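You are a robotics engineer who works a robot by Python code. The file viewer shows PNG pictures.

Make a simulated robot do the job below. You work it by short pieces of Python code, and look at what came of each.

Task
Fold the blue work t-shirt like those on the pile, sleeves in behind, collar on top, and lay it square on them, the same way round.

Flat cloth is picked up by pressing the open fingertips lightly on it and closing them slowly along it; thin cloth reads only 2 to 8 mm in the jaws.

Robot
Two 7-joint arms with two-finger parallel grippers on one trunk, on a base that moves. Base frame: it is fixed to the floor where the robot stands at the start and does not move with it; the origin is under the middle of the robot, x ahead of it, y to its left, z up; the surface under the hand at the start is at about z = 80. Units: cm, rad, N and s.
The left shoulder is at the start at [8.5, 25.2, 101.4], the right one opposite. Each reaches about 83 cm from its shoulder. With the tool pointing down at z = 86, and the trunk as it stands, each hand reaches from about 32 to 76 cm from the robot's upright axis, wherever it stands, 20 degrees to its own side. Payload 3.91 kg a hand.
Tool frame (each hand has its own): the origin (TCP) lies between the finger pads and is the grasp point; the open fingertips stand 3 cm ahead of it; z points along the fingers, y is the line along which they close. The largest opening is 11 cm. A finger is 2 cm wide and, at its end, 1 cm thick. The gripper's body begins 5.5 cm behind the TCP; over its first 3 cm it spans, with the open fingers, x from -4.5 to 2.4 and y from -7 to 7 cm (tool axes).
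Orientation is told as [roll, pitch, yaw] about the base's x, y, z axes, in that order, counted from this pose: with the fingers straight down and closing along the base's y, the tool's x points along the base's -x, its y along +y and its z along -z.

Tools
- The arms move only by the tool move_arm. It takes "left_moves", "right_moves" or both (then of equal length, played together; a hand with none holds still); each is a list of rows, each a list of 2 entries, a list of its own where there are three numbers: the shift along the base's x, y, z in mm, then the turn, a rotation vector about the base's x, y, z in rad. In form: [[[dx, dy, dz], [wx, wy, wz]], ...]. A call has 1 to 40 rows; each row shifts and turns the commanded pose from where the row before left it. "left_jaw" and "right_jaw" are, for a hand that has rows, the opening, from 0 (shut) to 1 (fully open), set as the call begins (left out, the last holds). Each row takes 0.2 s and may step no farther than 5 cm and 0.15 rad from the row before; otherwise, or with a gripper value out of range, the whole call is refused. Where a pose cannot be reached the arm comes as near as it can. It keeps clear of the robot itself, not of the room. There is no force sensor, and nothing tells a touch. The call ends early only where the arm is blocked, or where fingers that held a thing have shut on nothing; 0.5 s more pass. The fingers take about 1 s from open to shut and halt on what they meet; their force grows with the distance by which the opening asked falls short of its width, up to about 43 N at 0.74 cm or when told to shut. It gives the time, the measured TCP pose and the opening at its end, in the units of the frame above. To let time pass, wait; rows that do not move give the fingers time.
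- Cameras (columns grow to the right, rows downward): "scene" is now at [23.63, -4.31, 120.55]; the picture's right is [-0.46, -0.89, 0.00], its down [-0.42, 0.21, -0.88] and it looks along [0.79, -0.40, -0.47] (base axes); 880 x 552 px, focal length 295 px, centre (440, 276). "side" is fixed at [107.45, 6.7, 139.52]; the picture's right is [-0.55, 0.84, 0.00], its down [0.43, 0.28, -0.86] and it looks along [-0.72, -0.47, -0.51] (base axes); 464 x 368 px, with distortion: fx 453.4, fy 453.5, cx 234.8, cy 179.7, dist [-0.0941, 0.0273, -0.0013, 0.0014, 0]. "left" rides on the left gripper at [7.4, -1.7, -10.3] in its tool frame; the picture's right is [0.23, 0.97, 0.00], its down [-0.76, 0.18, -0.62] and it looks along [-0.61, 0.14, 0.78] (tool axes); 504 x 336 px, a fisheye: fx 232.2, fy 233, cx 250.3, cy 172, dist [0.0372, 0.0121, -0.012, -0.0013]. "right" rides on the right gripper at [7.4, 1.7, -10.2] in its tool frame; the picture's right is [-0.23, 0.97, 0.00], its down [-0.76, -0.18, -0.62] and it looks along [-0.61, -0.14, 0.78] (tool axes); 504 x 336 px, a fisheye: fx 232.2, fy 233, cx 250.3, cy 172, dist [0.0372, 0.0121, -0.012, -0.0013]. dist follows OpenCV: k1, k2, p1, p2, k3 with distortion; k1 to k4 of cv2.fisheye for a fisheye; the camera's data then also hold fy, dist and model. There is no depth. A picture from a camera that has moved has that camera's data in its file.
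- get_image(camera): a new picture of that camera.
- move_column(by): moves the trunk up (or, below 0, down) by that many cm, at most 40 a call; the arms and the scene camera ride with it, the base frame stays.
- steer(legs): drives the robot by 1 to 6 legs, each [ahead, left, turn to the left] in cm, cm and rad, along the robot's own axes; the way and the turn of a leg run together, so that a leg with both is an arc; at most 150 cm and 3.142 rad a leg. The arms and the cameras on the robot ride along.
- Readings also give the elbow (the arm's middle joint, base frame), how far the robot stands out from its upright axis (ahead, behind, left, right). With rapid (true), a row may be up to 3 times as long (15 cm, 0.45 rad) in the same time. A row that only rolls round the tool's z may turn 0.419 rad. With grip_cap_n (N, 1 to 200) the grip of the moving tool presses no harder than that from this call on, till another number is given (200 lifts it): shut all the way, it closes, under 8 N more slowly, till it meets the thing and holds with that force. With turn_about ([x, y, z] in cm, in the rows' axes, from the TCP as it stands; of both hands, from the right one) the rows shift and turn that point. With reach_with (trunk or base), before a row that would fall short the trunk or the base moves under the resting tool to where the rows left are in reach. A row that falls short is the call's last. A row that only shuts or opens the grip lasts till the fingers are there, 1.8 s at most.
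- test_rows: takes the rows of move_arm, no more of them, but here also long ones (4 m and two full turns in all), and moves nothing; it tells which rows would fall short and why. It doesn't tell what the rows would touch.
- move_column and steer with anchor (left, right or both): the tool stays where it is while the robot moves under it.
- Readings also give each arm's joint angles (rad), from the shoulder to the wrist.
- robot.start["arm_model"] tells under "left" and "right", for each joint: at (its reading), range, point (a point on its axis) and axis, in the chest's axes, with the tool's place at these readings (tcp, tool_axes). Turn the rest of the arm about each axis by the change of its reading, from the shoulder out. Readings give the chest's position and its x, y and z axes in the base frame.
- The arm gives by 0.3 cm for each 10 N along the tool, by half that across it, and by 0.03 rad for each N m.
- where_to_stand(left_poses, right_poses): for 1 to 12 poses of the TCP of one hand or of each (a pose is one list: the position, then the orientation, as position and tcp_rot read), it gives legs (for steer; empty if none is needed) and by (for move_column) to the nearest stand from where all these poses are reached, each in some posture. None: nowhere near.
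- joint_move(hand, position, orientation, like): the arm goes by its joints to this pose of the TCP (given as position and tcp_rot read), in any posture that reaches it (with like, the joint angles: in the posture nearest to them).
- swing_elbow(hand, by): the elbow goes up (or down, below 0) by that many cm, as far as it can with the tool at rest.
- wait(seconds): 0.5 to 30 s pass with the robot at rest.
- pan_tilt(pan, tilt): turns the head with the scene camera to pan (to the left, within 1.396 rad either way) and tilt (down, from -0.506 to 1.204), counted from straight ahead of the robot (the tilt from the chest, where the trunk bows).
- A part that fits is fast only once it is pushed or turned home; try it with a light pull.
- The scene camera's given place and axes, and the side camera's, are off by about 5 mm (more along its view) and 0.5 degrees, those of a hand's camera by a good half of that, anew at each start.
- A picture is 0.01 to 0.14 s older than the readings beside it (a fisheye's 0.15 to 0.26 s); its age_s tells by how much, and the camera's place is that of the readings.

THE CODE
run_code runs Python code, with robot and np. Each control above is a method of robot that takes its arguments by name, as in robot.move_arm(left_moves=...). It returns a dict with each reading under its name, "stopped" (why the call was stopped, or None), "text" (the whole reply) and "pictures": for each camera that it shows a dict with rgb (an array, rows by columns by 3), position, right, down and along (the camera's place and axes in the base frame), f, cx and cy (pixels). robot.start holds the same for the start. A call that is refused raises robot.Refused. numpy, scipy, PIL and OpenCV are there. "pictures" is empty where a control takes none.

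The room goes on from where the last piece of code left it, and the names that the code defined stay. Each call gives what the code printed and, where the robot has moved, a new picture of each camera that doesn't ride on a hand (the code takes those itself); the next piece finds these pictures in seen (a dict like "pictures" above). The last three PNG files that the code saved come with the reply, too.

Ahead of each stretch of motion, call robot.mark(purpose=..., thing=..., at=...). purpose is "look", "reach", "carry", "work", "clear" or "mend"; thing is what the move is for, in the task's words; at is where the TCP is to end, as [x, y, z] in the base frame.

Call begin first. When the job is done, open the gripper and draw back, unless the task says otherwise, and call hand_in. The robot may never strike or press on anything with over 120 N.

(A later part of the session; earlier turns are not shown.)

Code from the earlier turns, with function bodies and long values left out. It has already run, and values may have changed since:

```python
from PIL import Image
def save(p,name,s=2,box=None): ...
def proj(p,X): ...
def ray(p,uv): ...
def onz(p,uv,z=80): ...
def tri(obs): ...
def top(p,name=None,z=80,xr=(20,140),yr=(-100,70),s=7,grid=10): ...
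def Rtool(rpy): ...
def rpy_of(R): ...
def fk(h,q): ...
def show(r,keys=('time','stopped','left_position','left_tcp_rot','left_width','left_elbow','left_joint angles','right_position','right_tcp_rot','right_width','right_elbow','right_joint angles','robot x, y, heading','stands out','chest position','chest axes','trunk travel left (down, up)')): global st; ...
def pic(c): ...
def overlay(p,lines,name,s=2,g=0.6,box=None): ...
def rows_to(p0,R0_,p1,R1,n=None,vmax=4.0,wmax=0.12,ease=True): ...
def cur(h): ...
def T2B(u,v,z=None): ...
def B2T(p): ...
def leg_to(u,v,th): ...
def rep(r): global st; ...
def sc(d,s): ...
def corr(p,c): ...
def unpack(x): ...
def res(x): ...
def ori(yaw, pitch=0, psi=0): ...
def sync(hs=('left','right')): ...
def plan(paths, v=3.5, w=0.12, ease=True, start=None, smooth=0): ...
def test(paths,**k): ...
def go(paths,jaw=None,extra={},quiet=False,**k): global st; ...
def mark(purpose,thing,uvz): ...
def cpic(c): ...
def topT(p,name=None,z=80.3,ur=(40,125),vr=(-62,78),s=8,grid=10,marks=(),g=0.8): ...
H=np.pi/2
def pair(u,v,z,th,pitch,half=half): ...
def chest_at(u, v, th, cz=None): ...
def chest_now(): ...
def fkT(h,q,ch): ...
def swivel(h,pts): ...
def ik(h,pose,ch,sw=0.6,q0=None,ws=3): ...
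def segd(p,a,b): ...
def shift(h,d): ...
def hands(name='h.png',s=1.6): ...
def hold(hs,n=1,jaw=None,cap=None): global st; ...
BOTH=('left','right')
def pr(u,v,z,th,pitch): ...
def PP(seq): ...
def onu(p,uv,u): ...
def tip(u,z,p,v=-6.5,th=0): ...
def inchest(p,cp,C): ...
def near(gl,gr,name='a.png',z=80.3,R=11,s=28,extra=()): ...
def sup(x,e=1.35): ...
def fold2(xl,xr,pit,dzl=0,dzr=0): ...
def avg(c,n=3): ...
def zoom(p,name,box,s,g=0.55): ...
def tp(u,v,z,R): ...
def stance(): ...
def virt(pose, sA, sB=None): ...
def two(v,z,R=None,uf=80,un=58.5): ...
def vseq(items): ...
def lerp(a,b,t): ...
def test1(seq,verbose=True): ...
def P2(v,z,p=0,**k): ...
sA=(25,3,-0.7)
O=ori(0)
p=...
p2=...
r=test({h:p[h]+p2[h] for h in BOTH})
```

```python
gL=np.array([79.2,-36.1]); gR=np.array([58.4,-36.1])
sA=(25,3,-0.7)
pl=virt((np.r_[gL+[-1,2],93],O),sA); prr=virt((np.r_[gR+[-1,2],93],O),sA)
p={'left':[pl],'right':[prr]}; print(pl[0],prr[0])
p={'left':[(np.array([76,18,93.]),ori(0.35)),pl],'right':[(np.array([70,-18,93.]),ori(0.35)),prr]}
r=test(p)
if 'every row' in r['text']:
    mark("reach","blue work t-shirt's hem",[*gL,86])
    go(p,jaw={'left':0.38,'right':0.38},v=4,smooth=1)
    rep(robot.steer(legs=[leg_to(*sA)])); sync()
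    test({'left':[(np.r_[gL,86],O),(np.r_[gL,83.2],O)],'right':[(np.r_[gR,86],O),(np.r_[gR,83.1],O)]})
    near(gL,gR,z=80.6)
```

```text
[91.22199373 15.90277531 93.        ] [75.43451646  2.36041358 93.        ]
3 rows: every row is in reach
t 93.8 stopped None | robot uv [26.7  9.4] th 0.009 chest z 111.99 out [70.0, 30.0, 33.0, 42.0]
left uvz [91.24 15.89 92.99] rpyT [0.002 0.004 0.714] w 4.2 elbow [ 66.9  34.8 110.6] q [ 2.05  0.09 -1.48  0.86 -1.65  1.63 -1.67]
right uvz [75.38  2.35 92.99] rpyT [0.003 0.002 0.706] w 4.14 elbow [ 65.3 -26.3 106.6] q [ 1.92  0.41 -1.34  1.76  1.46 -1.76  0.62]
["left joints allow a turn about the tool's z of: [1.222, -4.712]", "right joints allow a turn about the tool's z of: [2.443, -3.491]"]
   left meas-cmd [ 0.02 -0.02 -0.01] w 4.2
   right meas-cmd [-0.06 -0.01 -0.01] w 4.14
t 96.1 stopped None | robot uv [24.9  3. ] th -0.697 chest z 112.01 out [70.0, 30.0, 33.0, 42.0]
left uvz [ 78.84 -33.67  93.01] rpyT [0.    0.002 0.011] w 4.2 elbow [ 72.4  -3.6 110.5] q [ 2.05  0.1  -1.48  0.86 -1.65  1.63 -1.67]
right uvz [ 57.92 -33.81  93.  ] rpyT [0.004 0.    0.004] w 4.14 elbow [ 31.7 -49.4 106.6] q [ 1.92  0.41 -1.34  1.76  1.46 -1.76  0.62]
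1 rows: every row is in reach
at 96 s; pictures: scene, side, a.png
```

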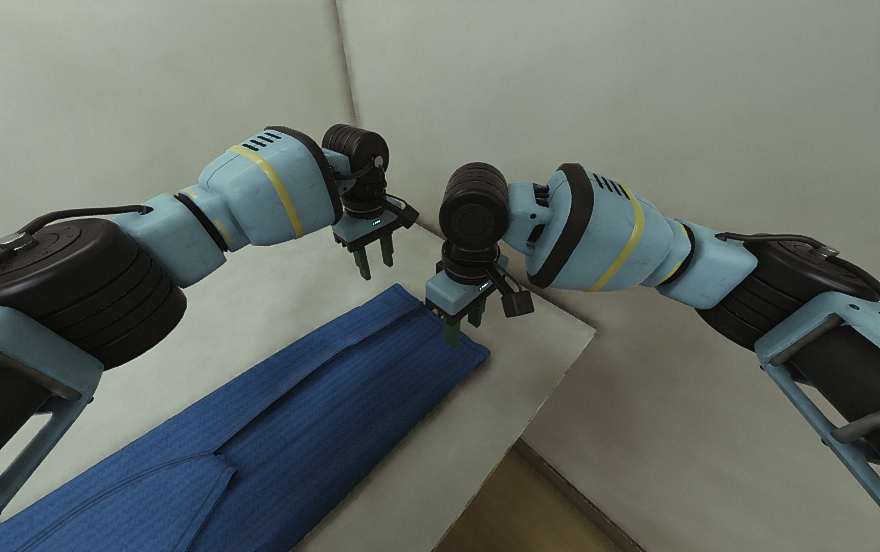

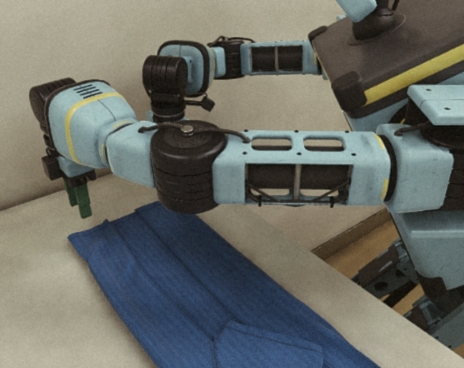

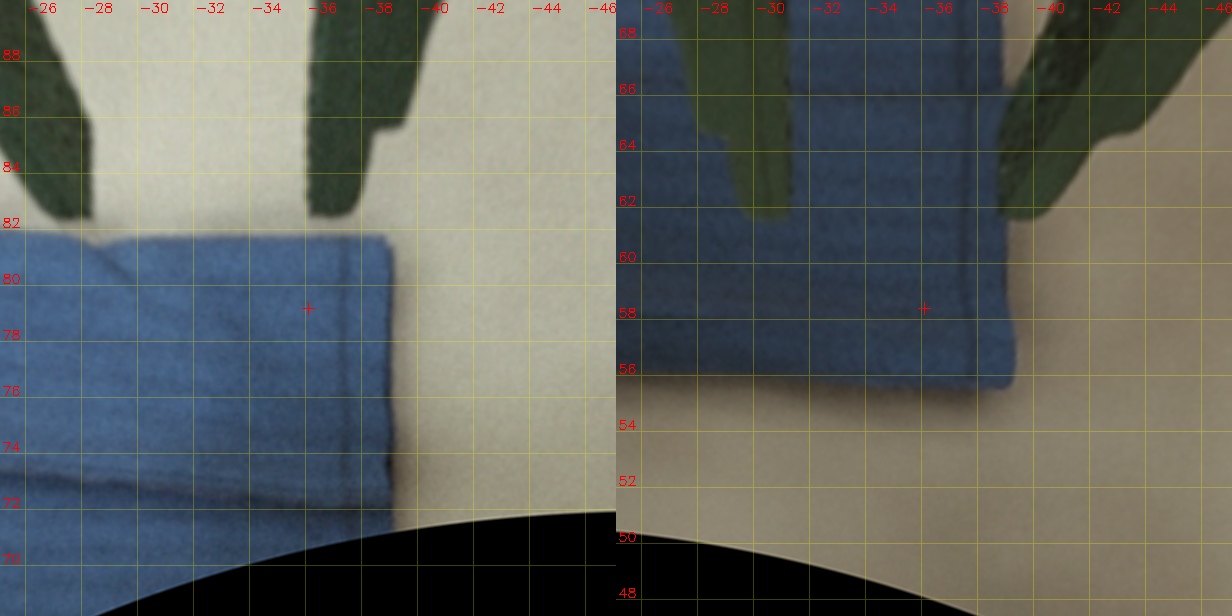

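```python
gL=np.array([79.2,-36.0]); gR=np.array([58.4,-36.0])
mark("reach","blue work t-shirt's hem",[*gL,83.3])
go({'left':[(np.r_[gL,85.5],O)],'right':[(np.r_[gR,85.5],O)]},v=2.5,quiet=True)
go({'left':[(np.r_[gL,83.25],O)],'right':[(np.r_[gR,83.1],O)]},v=0.9,ease=False)
hands()
```

```text
left meas-cmd [-0.04 -0.12  0.01] w 4.2
   right meas-cmd [-0.05 -0.11 -0.02] w 4.14
t 98.8 stopped None | robot uv [24.9  2.9] th -0.697 chest z 112.03 out [72.0, 30.0, 31.0, 43.0]
left uvz [ 79.17 -36.1   83.65] rpyT [-0.004 -0.002  0.002] w 4.2 elbow [ 67.9  -7.6 106.2] q [ 1.92 -0.08 -1.52  0.51 -1.7   1.46 -1.85]
right uvz [ 58.35 -36.13  83.39] rpyT [ 0.    -0.002  0.004] w 4.14 elbow [ 30.3 -49.  101.8] q [ 1.76  0.43 -1.42  1.67  1.29 -1.61  0.52]
["left joints allow a turn about the tool's z of: [1.047, -4.887]", "right joints allow a turn about the tool's z of: [2.618, -3.491]"]
   left meas-cmd [-0.03 -0.1   0.4 ] w 4.2
   right meas-cmd [-0.05 -0.13  0.29] w 4.14
at 99 s; pictures: scene, side, h.png
```

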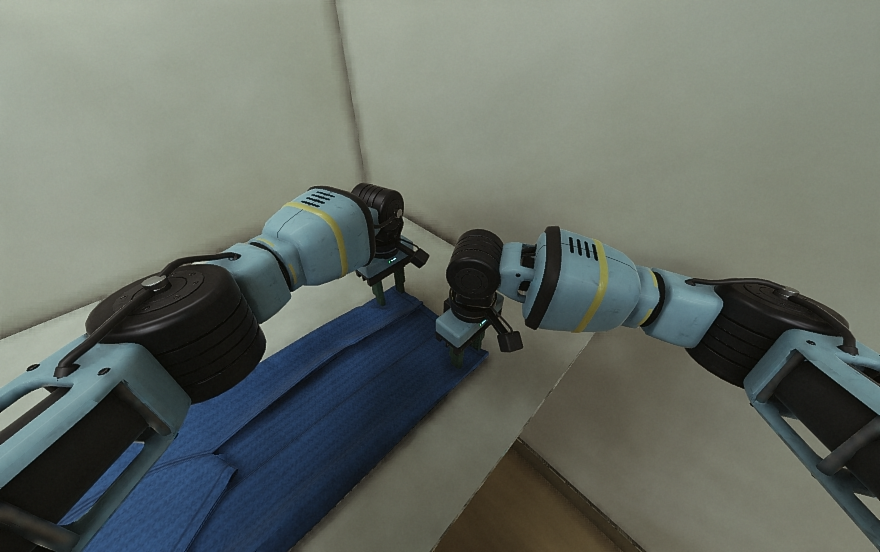

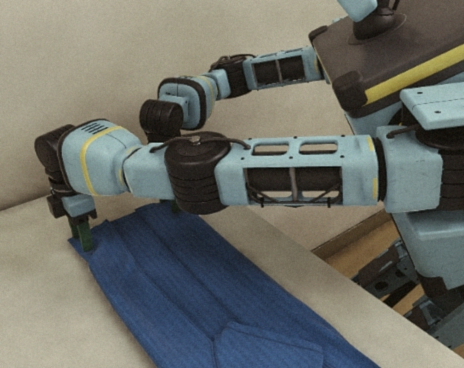

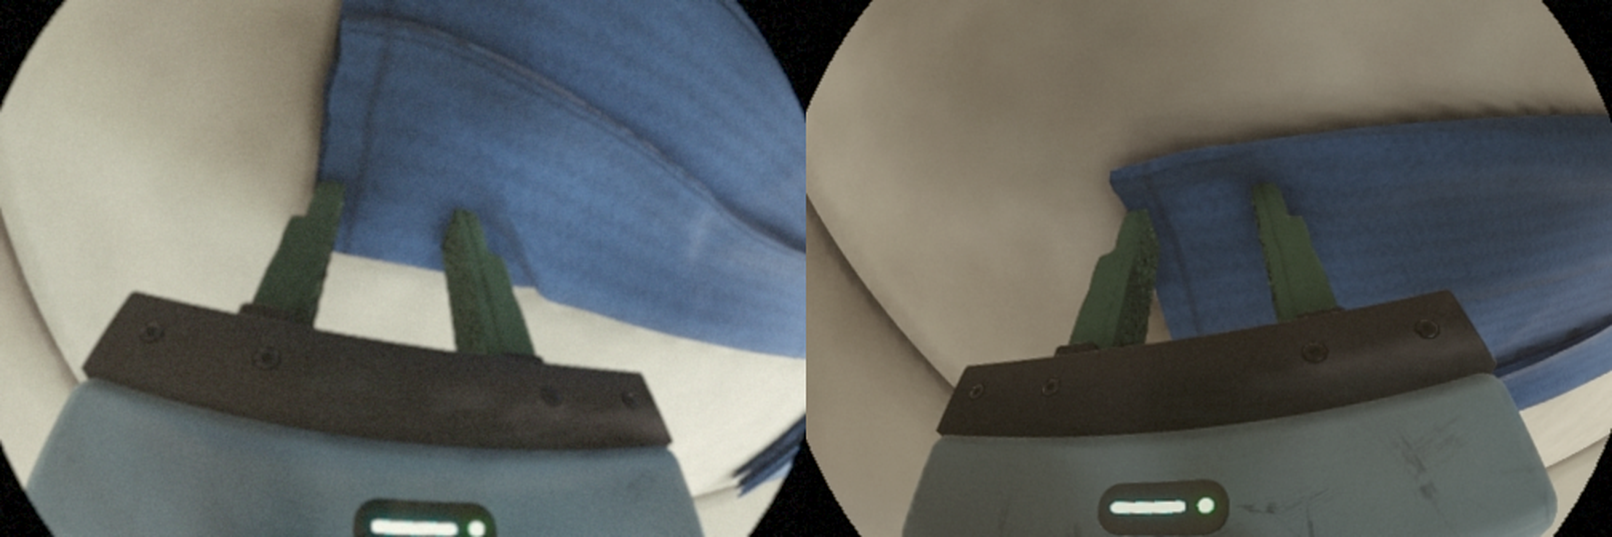

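```python
mark("work","blue work t-shirt's hem",[gL[0],gL[1]+1.6,83.4])
go({'left':[shift('left',[0,1.5,0.18])],'right':[shift('right',[0,1.5,0.07])]},jaw={'left':0,'right':0},extra=dict(grip_cap_n=7.5),v=0.14,ease=False,quiet=True)
hold(BOTH,1,jaw=0,cap=200)
hands()
```

```text
left meas-cmd [-0.12 -0.17  0.17] w 0.22
   right meas-cmd [-0.06 -0.13  0.29] w 0.95
t 102.6 None [(0.22, array([-0.07, -0.15,  0.18])), (0.73, array([-0.07, -0.05,  0.32]))]
at 103 s; pictures: scene, side, h.png
```

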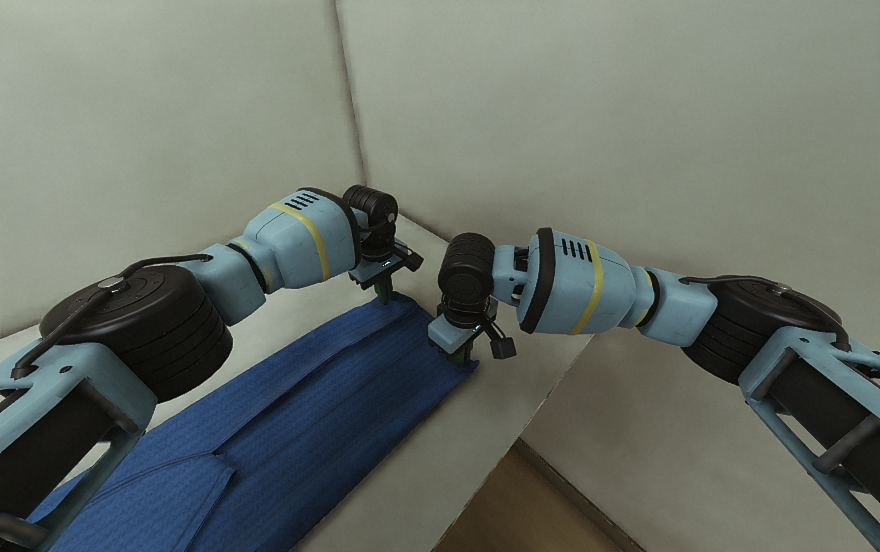

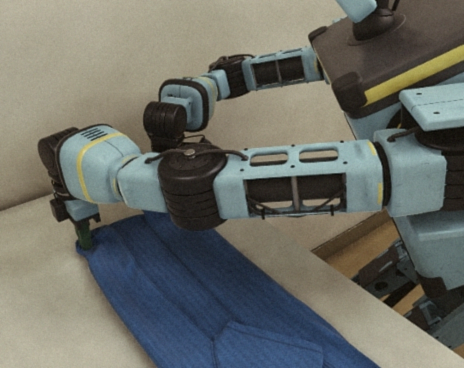

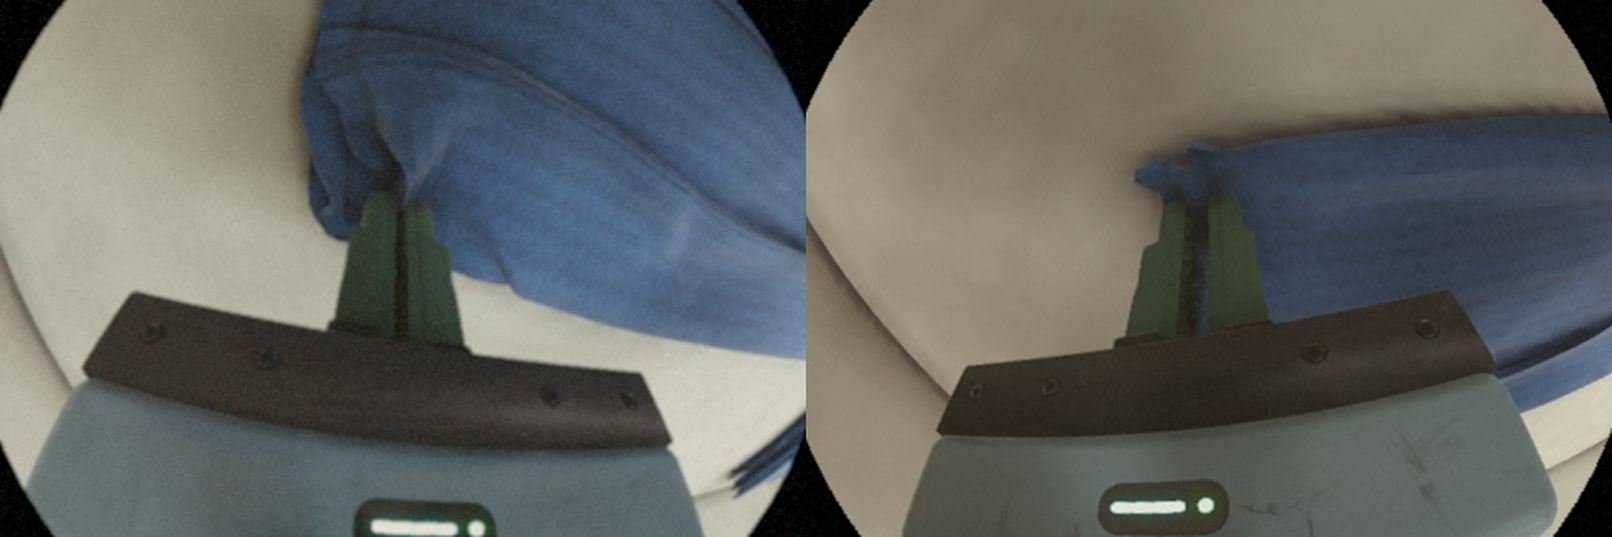

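```python
Lx=avg('left',4); Dx=avg('side',4); Sx=avg('scene',3)
def tiles(items,name='a.png',size=(600,500),g=0.55):
    a=[np.array(Image.fromarray((255*(p['rgb']/255.)**g).astype(np.uint8)).crop(b).resize(size,Image.LANCZOS)) for p,b in items]
    Image.fromarray(np.hstack(a)).save(name)
tiles([(Lx,(170,40,338,180)),(Dx,(60,215,132,275)),(Sx,(350,270,422,330))])
```

```text
at 103 s; pictures: a.png
```

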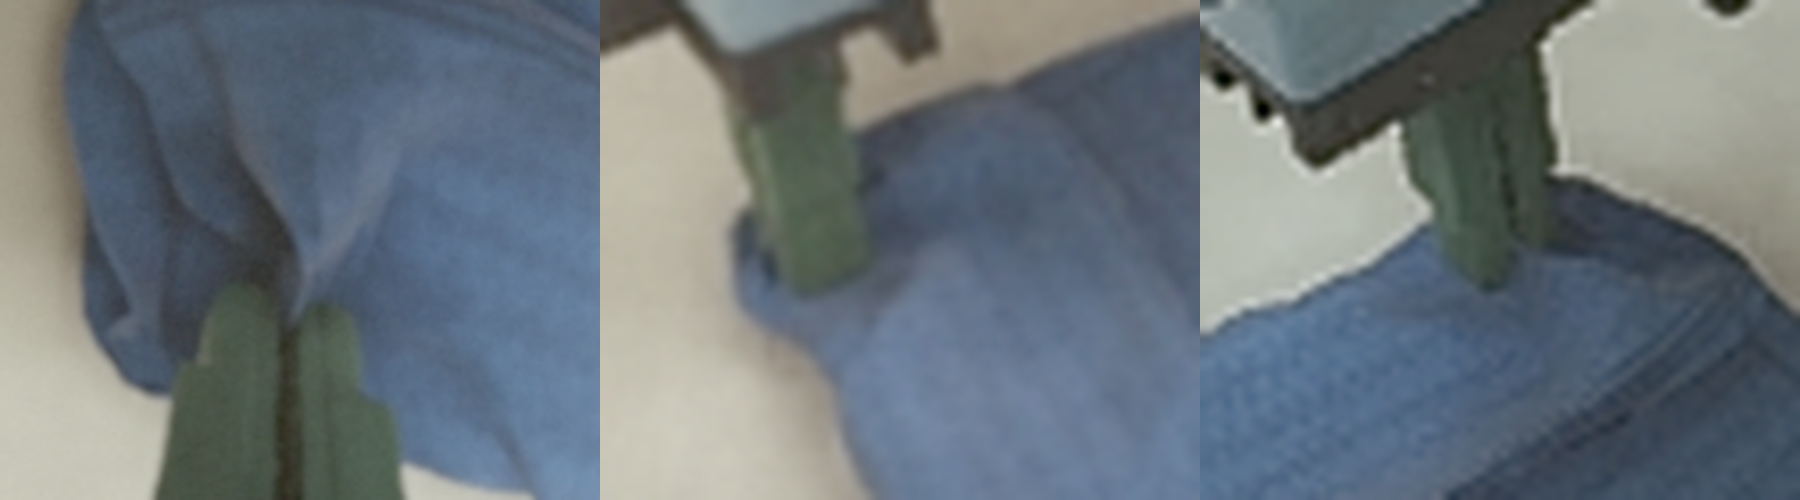

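```python
UF,UN=79.2,58.4
def P2(v,z,p=0): return two(v,z,ori(0,p,-H),uf=UF,un=UN)
mark("work","blue work t-shirt's hem",[UF,-31,112])
go(PP([P2(-33,84),P2(-31.5,91,0.1)]),v=2)
Lx=avg('left',2); Dx=avg('side',2); Sx=avg('scene',2)
tiles([(Lx,(110,0,398,240)),(Dx,(30,170,210,320)),(Sx,(300,230,516,410))])
```

```text
t 104.6 stopped None | robot uv [24.9  2.9] th -0.697 chest z 111.95 out [68.0, 30.0, 39.0, 39.0]
left uvz [ 79.12 -31.29  94.02] rpyT [-0.098  0.002 -0.003] w 0.22 elbow [ 75.6   1.1 110.3] q [ 2.05  0.27 -1.45  1.13 -1.64  1.57 -1.59]
right uvz [ 58.35 -31.31  94.01] rpyT [-0.094  0.002  0.   ] w 0.64 elbow [ 34.  -48.2 109.7] q [ 2.03  0.34 -1.46  1.78  1.48 -1.74  0.74]
["left joints allow a turn about the tool's z of: [1.396, -4.538]", "right joints allow a turn about the tool's z of: [2.269, -3.665]"]
   left meas-cmd [-0.08 -0.09  0.03] w 0.22
   right meas-cmd [-0.05 -0.11  0.02] w 0.64
at 105 s; pictures: scene, side, a.png
```

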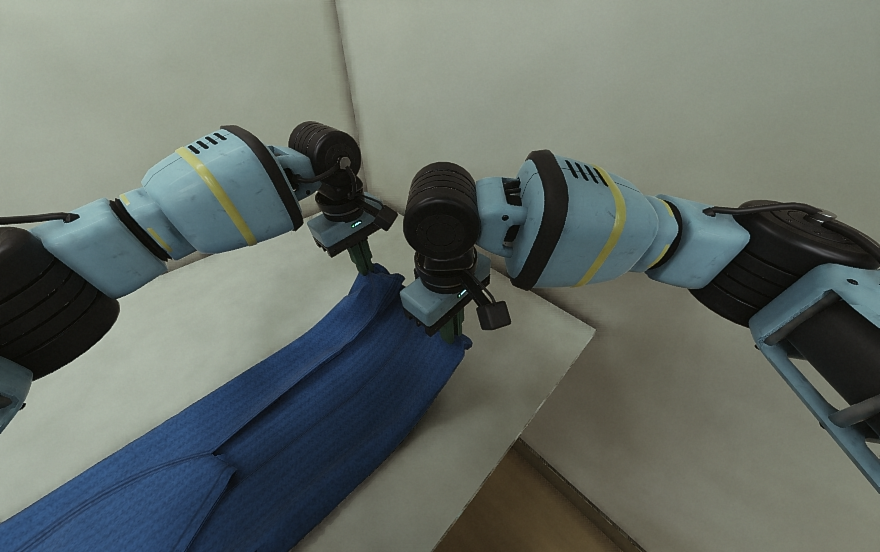

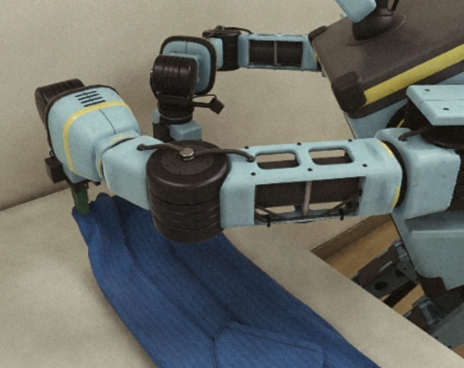

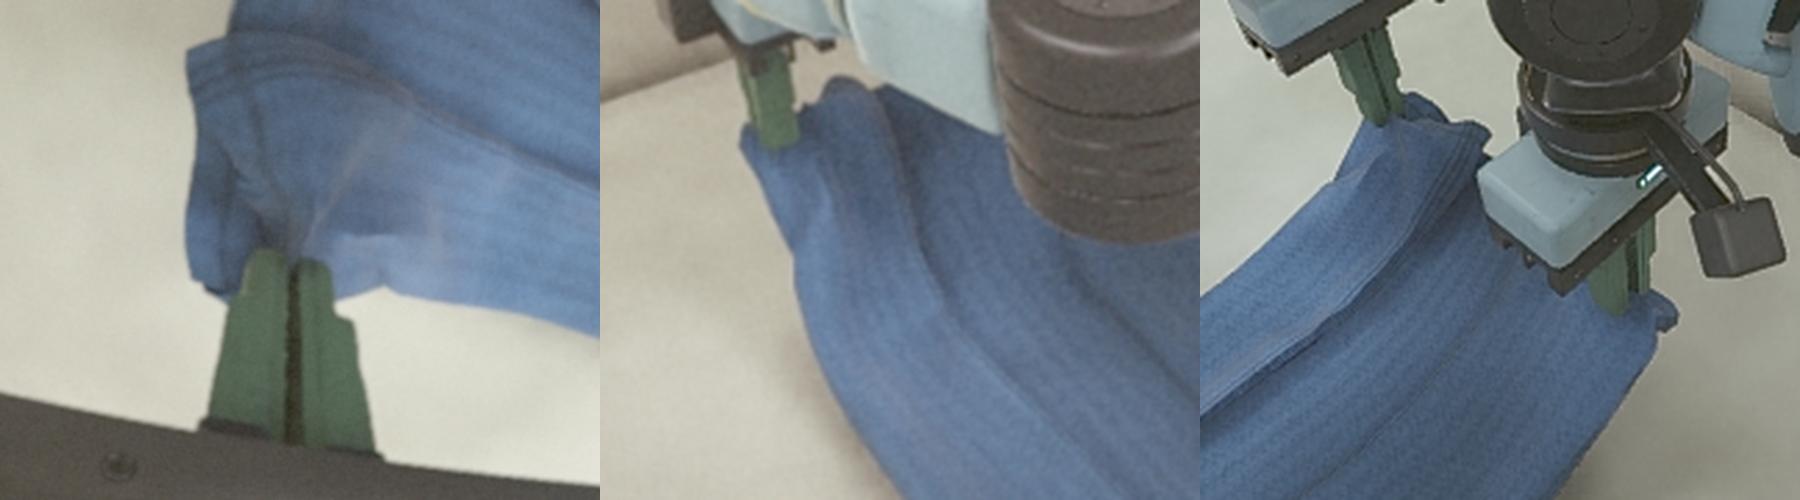

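```python
seq=[P2(-30.5,100,0.2),P2(-29,109,0.35)]
r=test(PP(seq),v=4)
if 'every row' in r['text']:
    go(PP(seq),v=2)
    Sx=avg('scene',2); topT(Sx,'a.png',ur=(45,100),vr=(-48,38),s=14,grid=5,z=80.8); hands()
```

```text
5 rows: every row is in reach
t 107.7 stopped None | robot uv [24.9  2.9] th -0.697 chest z 112.0 out [65.0, 30.0, 45.0, 33.0]
left uvz [ 79.12 -28.06 111.9 ] rpyT [-0.351 -0.002 -0.001] w 0.22 elbow [ 77.5   6.6 117.2] q [ 2.24  0.43 -1.25  1.32 -1.53  1.64 -1.53]
right uvz [ 58.35 -28.07 111.91] rpyT [-0.349 -0.002  0.002] w 0.64 elbow [ 34.7 -41.4 128. ] q [ 2.62  0.16 -1.61  1.65  1.85 -1.82  0.75]
["left joints allow a turn about the tool's z of: [1.396, -4.538]", "right joints allow a turn about the tool's z of: [2.269, -3.665]"]
   left meas-cmd [-0.08 -0.09  0.08] w 0.22
   right meas-cmd [-0.05 -0.1   0.09] w 0.64
at 108 s; pictures: scene, side, a.png, h.png
```

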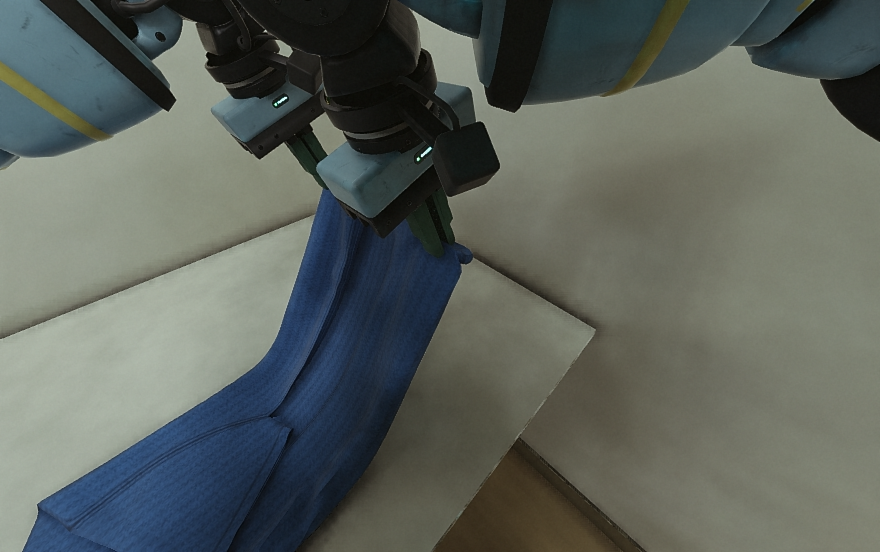

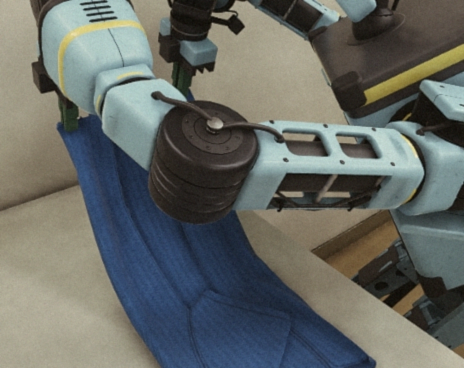

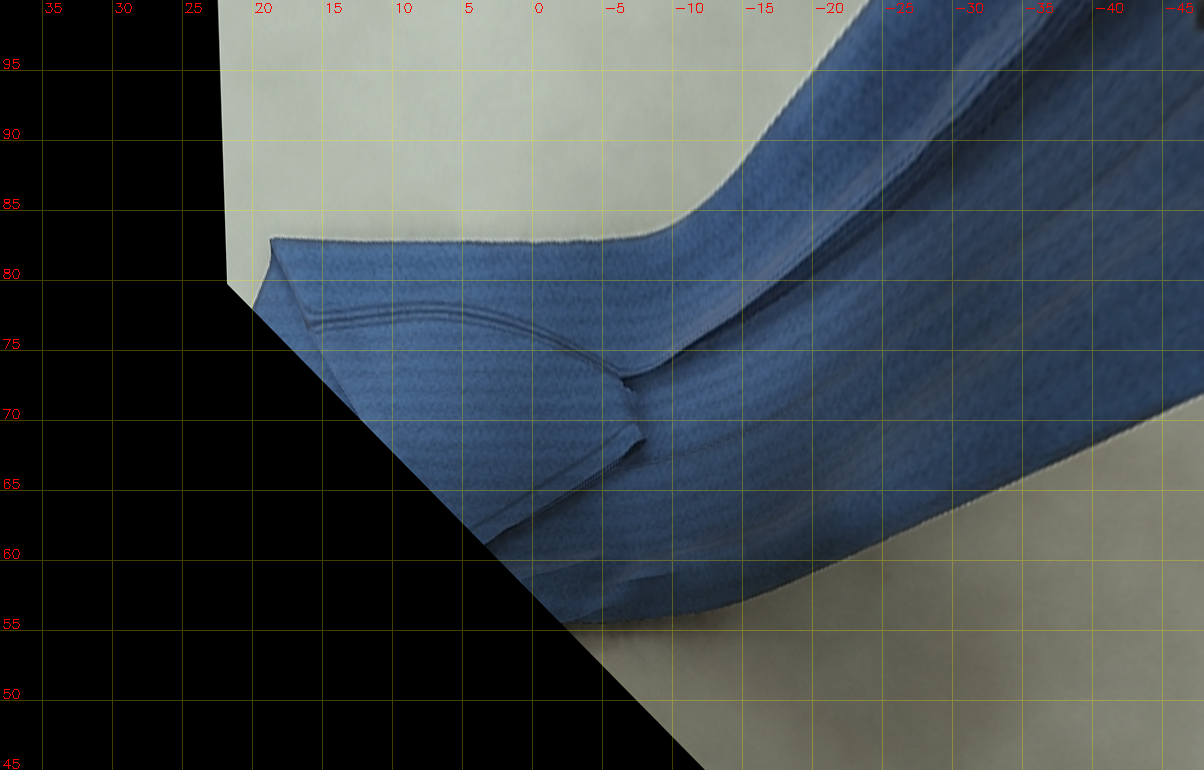

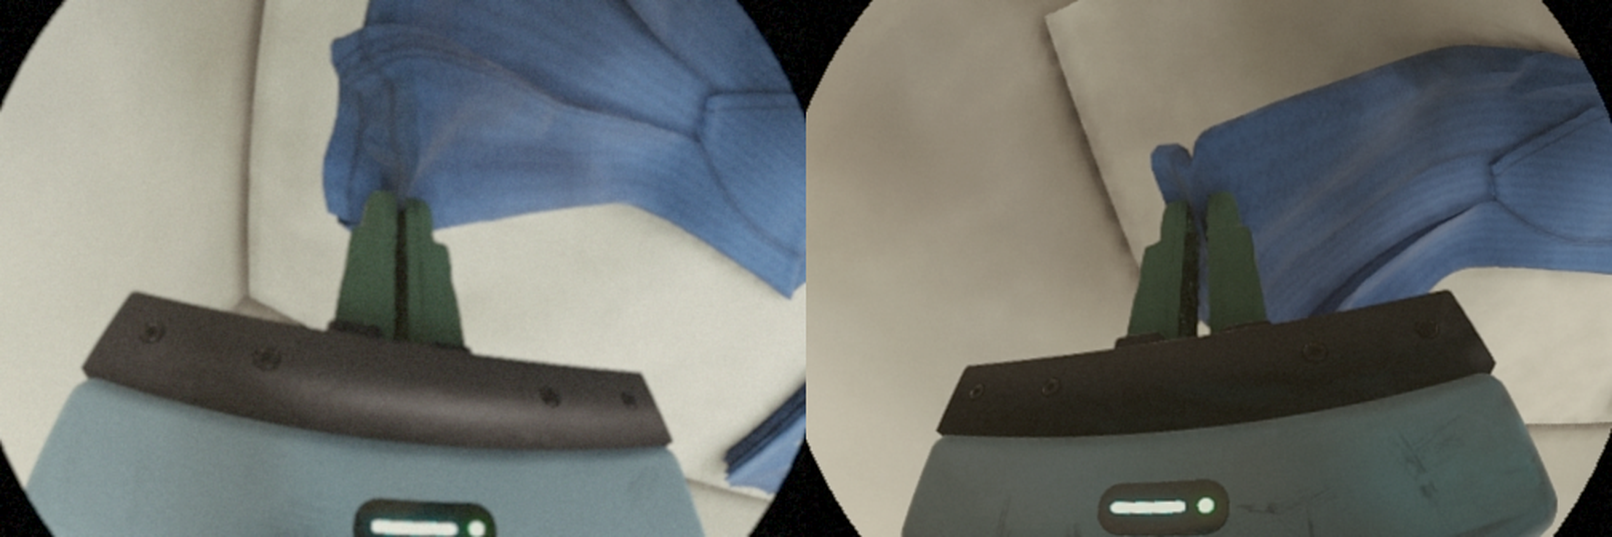

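```python
sA=stance()
for sB in [(25,8.5,-0.15),(25,10,-0.2),(26,9,-0.2),(26,7,-0.12)]:
  for vv,zz,pp in [(-13,107,0.25),(-10,105,0.15)]:
    c=P2(vv,zz,pp)
    items=[(P2(-21,109,0.3),sA),(c,sA),(c,lerp(sA,sB,0.33)),(c,lerp(sA,sB,0.66))]+[(x,sB) for x in [c,P2(3,95,0.1),P2(14,85,0),P2(17.5,83,0),P2(22,82,0),P2(5,92),P2(-9,81),P2(-12,81)]]
    print(sB,vv,zz,pp); test1(vseq(items))
```

```text
(25, 8.5, -0.15) -13 107 0.25
    left hand would fall short: row 12 (row 12: the arm would meet the robot's body; short by 0.5 cm and 0.0 rad | right hand would fall short: row 9 (row 9: the arm would meet the robot's body; short by 4.2 cm and 0.0 rad
(25, 8.5, -0.15) -10 105 0.15
    left hand would fall short: row 12 (row 12: the arm would meet the robot's body; short by 0.5 cm and 0.0 rad | right hand would fall short: row 9 (row 9: the arm would meet the robot's body; short by 4.6 cm and 0.0 rad
(25, 10, -0.2) -13 107 0.25
    right hand would fall short: row 9 (row 9: the arm would meet the robot's body; short by 4.3 cm and 0.0 rad
(25, 10, -0.2) -10 105 0.15
    right hand would fall short: row 9 (row 9: the arm would meet the robot's body; short by 4.2 cm and 0.0 rad
(26, 9, -0.2) -13 107 0.25
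    right hand would fall short: row 9 (row 9: the arm would meet the robot's body; short by 4.3 cm and 0.0 rad
(26, 9, -0.2) -10 105 0.15
    right hand would fall short: row 8, 9 (row 8: the arm would meet the robot's body; short by 1.6 cm and 0.0 rad
(26, 7, -0.12) -13 107 0.25
    right hand would fall short: row 9 (row 9: the arm would meet the robot's body; short by 3.3 cm and 0.0 rad
(26, 7, -0.12) -10 105 0.15
    right hand would fall short: row 8, 9 (row 8: the arm would meet the robot's body; short by 1.0 cm and 0.0 rad
at 108 s; pictures: scene, side
```

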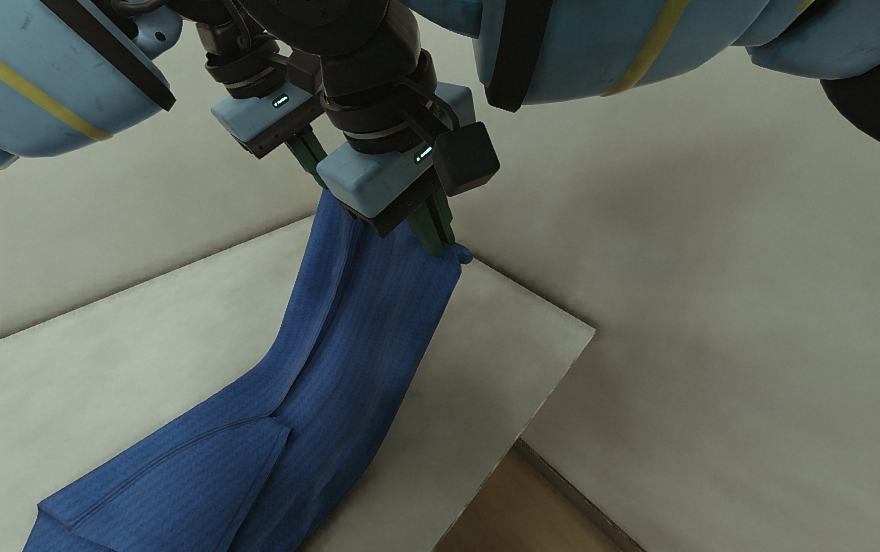

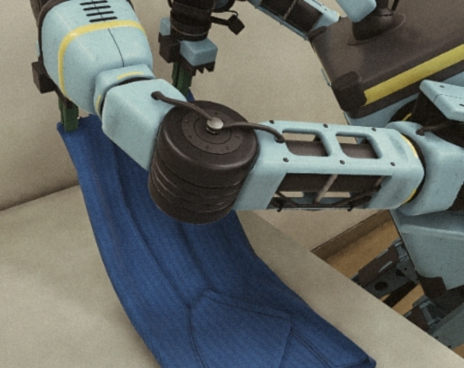

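```python
mark("work","blue work t-shirt's hem",[UF,17.8,86])
go(PP([P2(-21,109,0.3),P2(-12.5,107.5,0.22)]),v=2.2,smooth=1)
sB=(25,10.7,-0.2)
rep(robot.steer(legs=[leg_to(*sB)],anchor='both')); sync()
Sx=avg('scene',2); topT(Sx,'a.png',ur=(45,100),vr=(-48,38),s=14,grid=5,z=80.8); hands()
```

```text
t 110.5 stopped None | robot uv [24.9  2.9] th -0.697 chest z 112.04 out [55.0, 30.0, 56.0, 31.0]
left uvz [ 79.12 -11.91 110.43] rpyT [-0.225  0.     0.   ] w 0.22 elbow [ 79.6  20.  115.2] q [ 2.2   0.84 -1.19  1.78 -1.4   1.79 -1.46]
right uvz [ 58.3  -11.97 110.52] rpyT [-0.22  -0.002 -0.001] w 0.64 elbow [ 40.5 -33.1 128. ] q [ 2.62 -0.14 -1.5   1.58  1.99 -1.74  1.03]
["left joints allow a turn about the tool's z of: [1.571, -4.538]", "right joints allow a turn about the tool's z of: [1.745, -1.571]"]
   left meas-cmd [-0.08 -0.06  0.  ] w 0.22
   right meas-cmd [-0.1  -0.12  0.09] w 0.64
t 114.9 stopped None | robot uv [25.6  9.6] th -0.246 chest z 112.04 out [62.0, 30.0, 31.0, 45.0]
left uvz [ 79.22 -11.84 110.42] rpyT [-0.218 -0.004  0.002] w 0.22 elbow [ 67.8  19.2 118.8] q [ 2.29 -0.08 -1.29  0.92 -1.5   1.7  -1.85]
right uvz [ 58.43 -11.91 110.43] rpyT [-0.222  0.     0.007] w 0.64 elbow [ 47.4 -36.5 127.2] q [ 2.64  0.53 -1.59  2.06  2.06 -1.79  1.27]
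['cut short: leg 1']
at 116 s; pictures: scene, side, a.png, h.png
```

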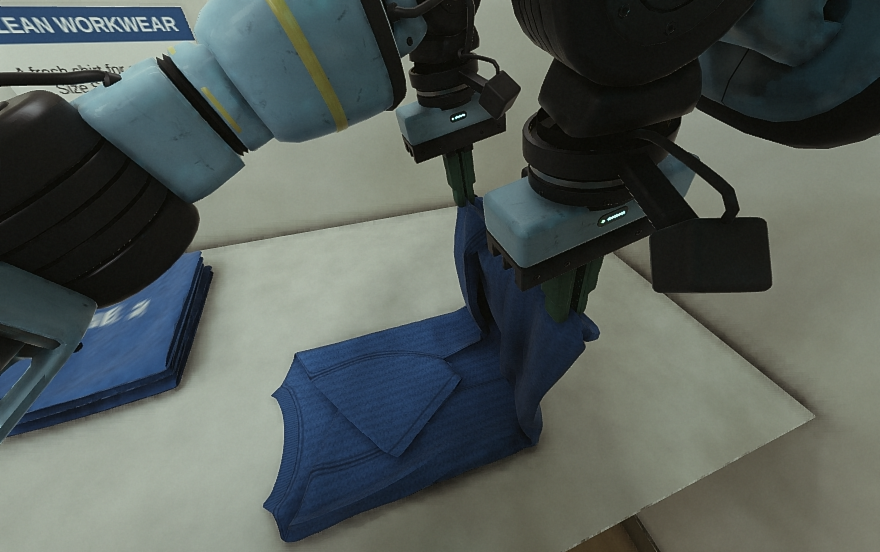

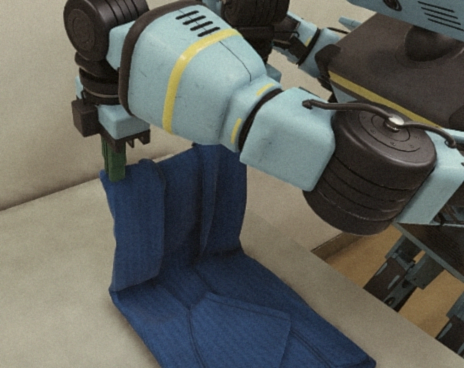

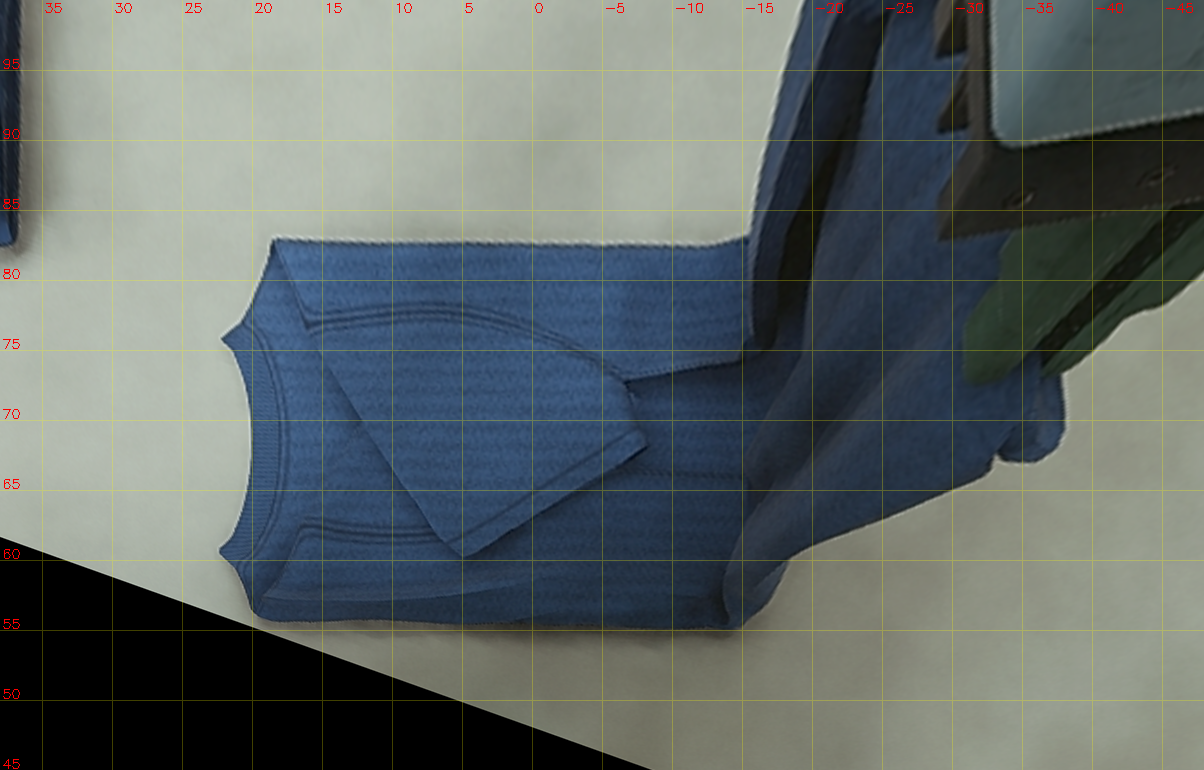

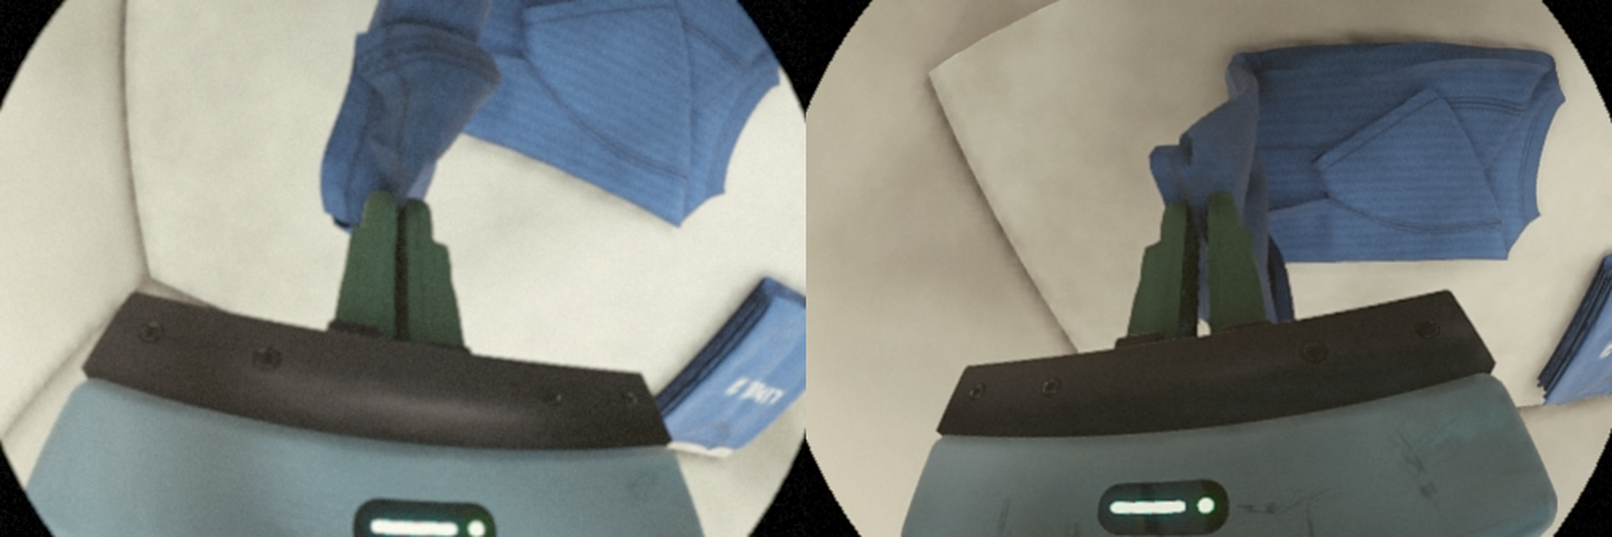

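```python
for pe in (0,-0.12,-0.25):
    print(pe); t=test1([P2(-5,103,0.15),P2(3,96,0.08),P2(13,86.5,pe/2),P2(17.8,83,pe)])
    if 'every' in t: break
if 'every' in t:
    mark("work","blue work t-shirt's hem",[UF,17.8,86])
    go(PP([P2(-5,103,0.15),P2(3,96,0.08),P2(13,86.5,pe/2),P2(17.3,83,pe)]),v=2.0,smooth=1)
    Sx=avg('scene',2); topT(Sx,'a.png',ur=(45,100),vr=(-28,38),s=14,grid=5,z=81); hands(); zoom(avg('side'),'b.png',(60,200,420,368),4)
```

```text
0
    every row is in reach
t 121.4 stopped None | robot uv [25.6  9.6] th -0.246 chest z 112.12 out [56.0, 30.0, 53.0, 32.0]
left uvz [79.17 17.34 86.01] rpyT [-0.003  0.003 -0.   ] w 0.22 elbow [ 68.1  46.2 106. ] q [ 1.87  0.76 -1.48  1.82 -1.73  1.55 -1.84]
right uvz [58.32 17.37 86.03] rpyT [-0.004 -0.004  0.   ] w 0.56 elbow [ 59.1 -13.  109.8] q [ 2.05 -0.26 -1.74  1.68  1.53 -1.42  1.7 ]
["left joints allow a turn about the tool's z of: [1.047, -4.887]", "right joints allow a turn about the tool's z of: [1.222, -4.014]"]
   left meas-cmd [-0.03  0.04  0.01] w 0.22
   right meas-cmd [-0.08  0.07  0.03] w 0.56
at 122 s; pictures: scene, side, a.png, h.png, b.png
```

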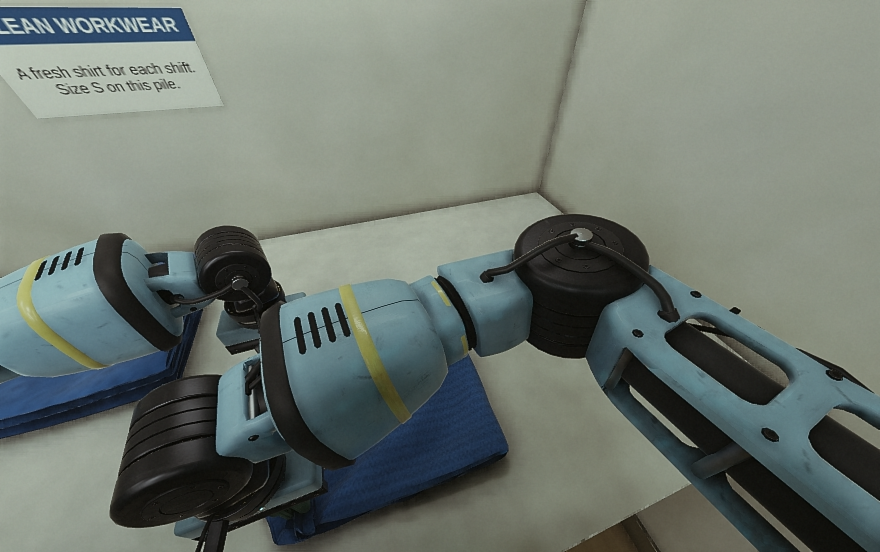

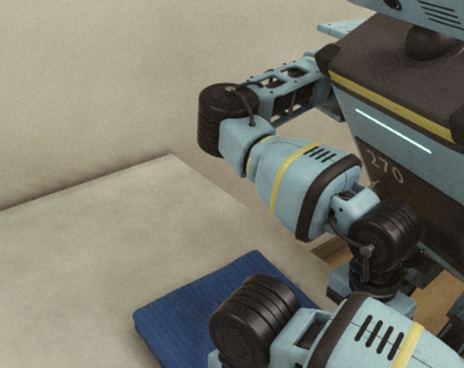

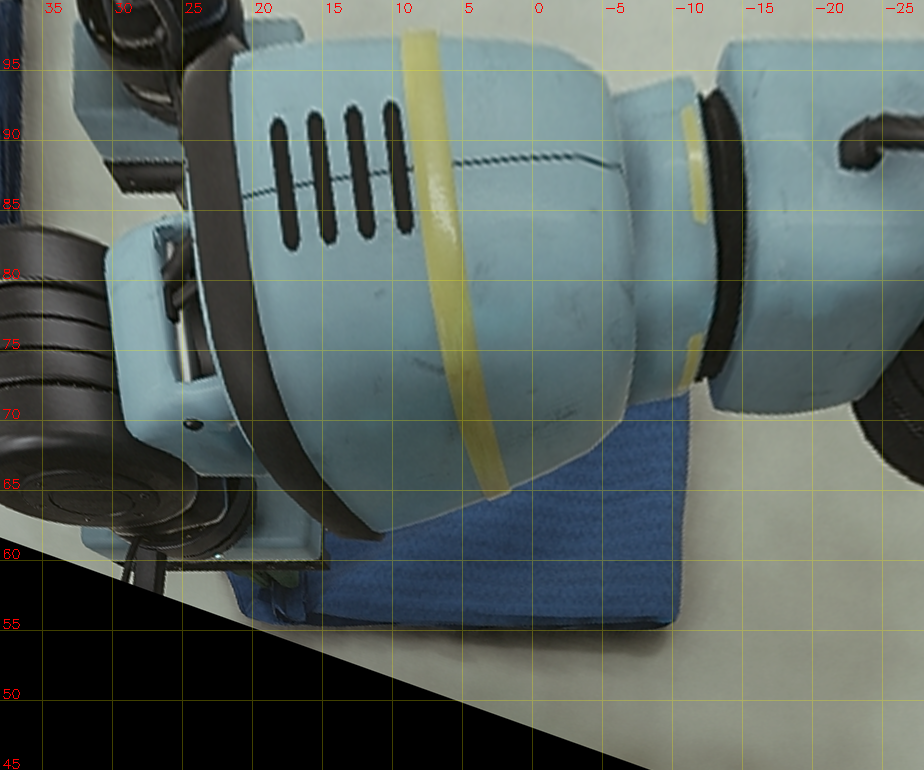

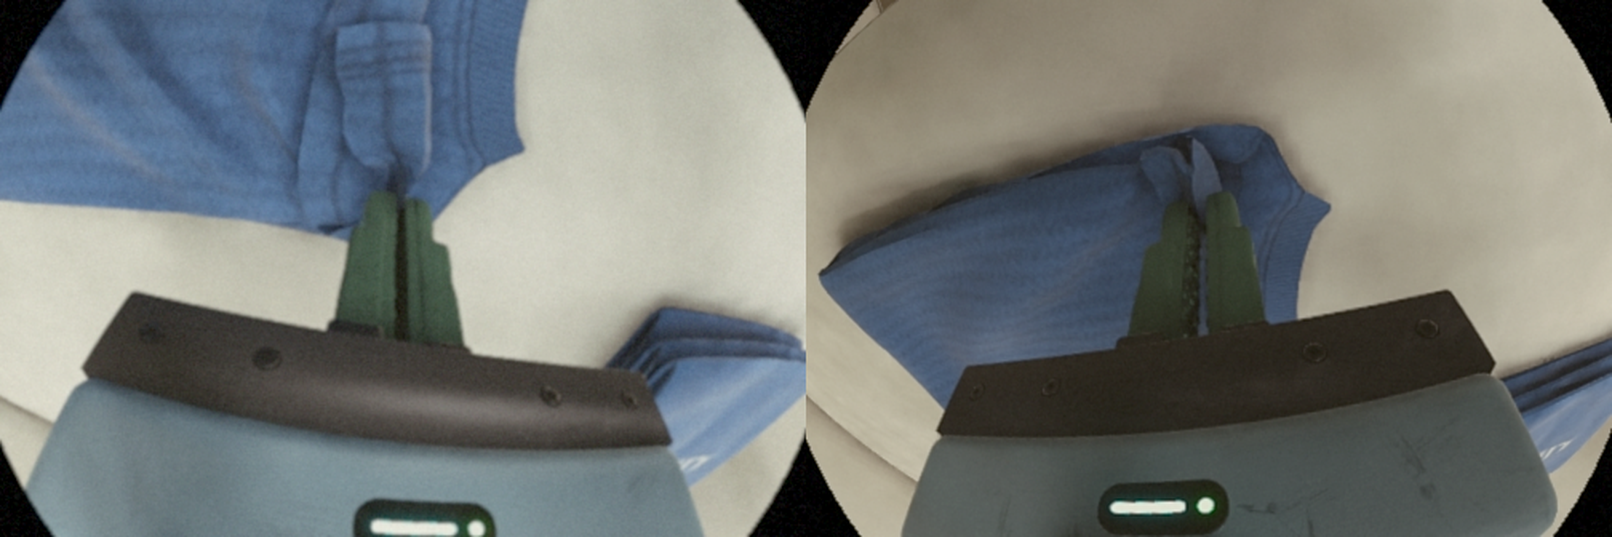

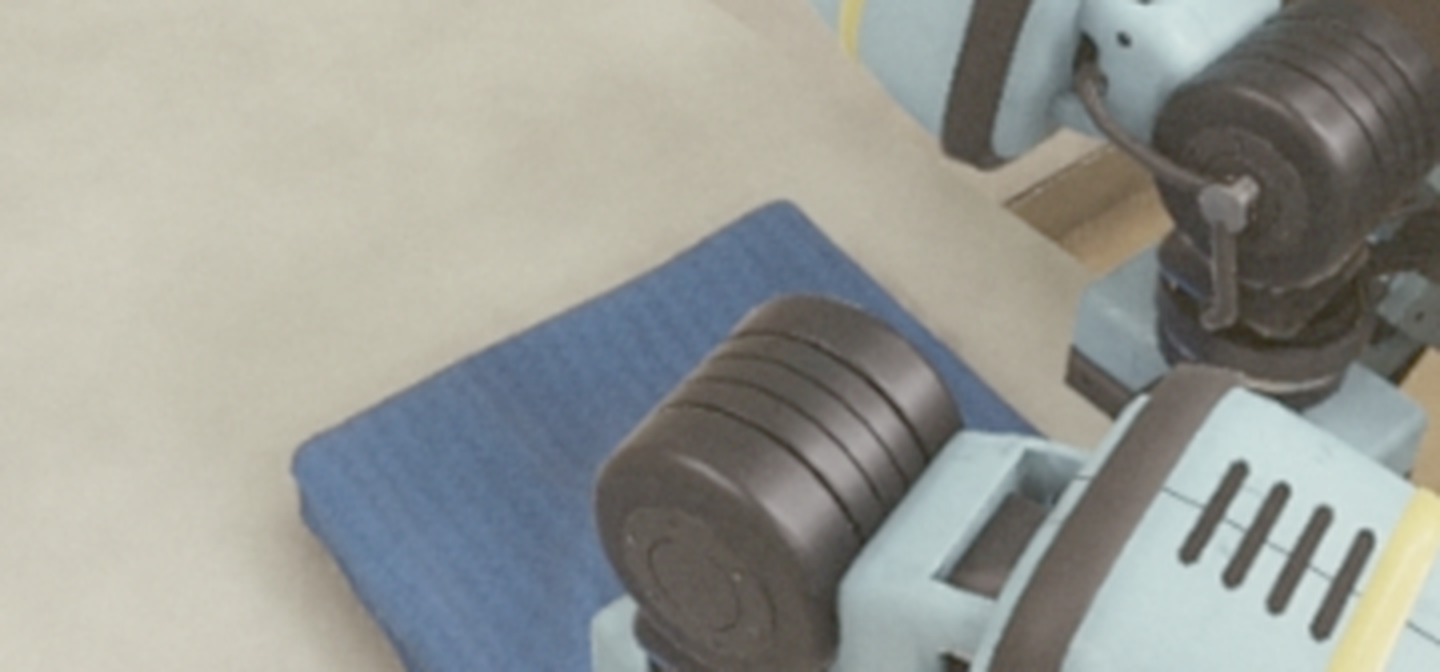

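```python
Dx=avg('side'); Lx=avg('left'); Rx=avg('right')
a=topT(Dx,z=81.2,ur=(50,90),vr=(-18,28),s=13,grid=5); b=topT(Lx,z=81.2,ur=(50,90),vr=(-18,28),s=13,grid=5); c=topT(Rx,z=81.2,ur=(50,90),vr=(-18,28),s=13,grid=5)
Image.fromarray(np.hstack([a,b,c])).save('a.png')
tiles([(Lx,(150,0,366,180)),(Rx,(150,40,342,200))],'b.png',size=(840,700))
```

```text
at 122 s; pictures: a.png, b.png
```

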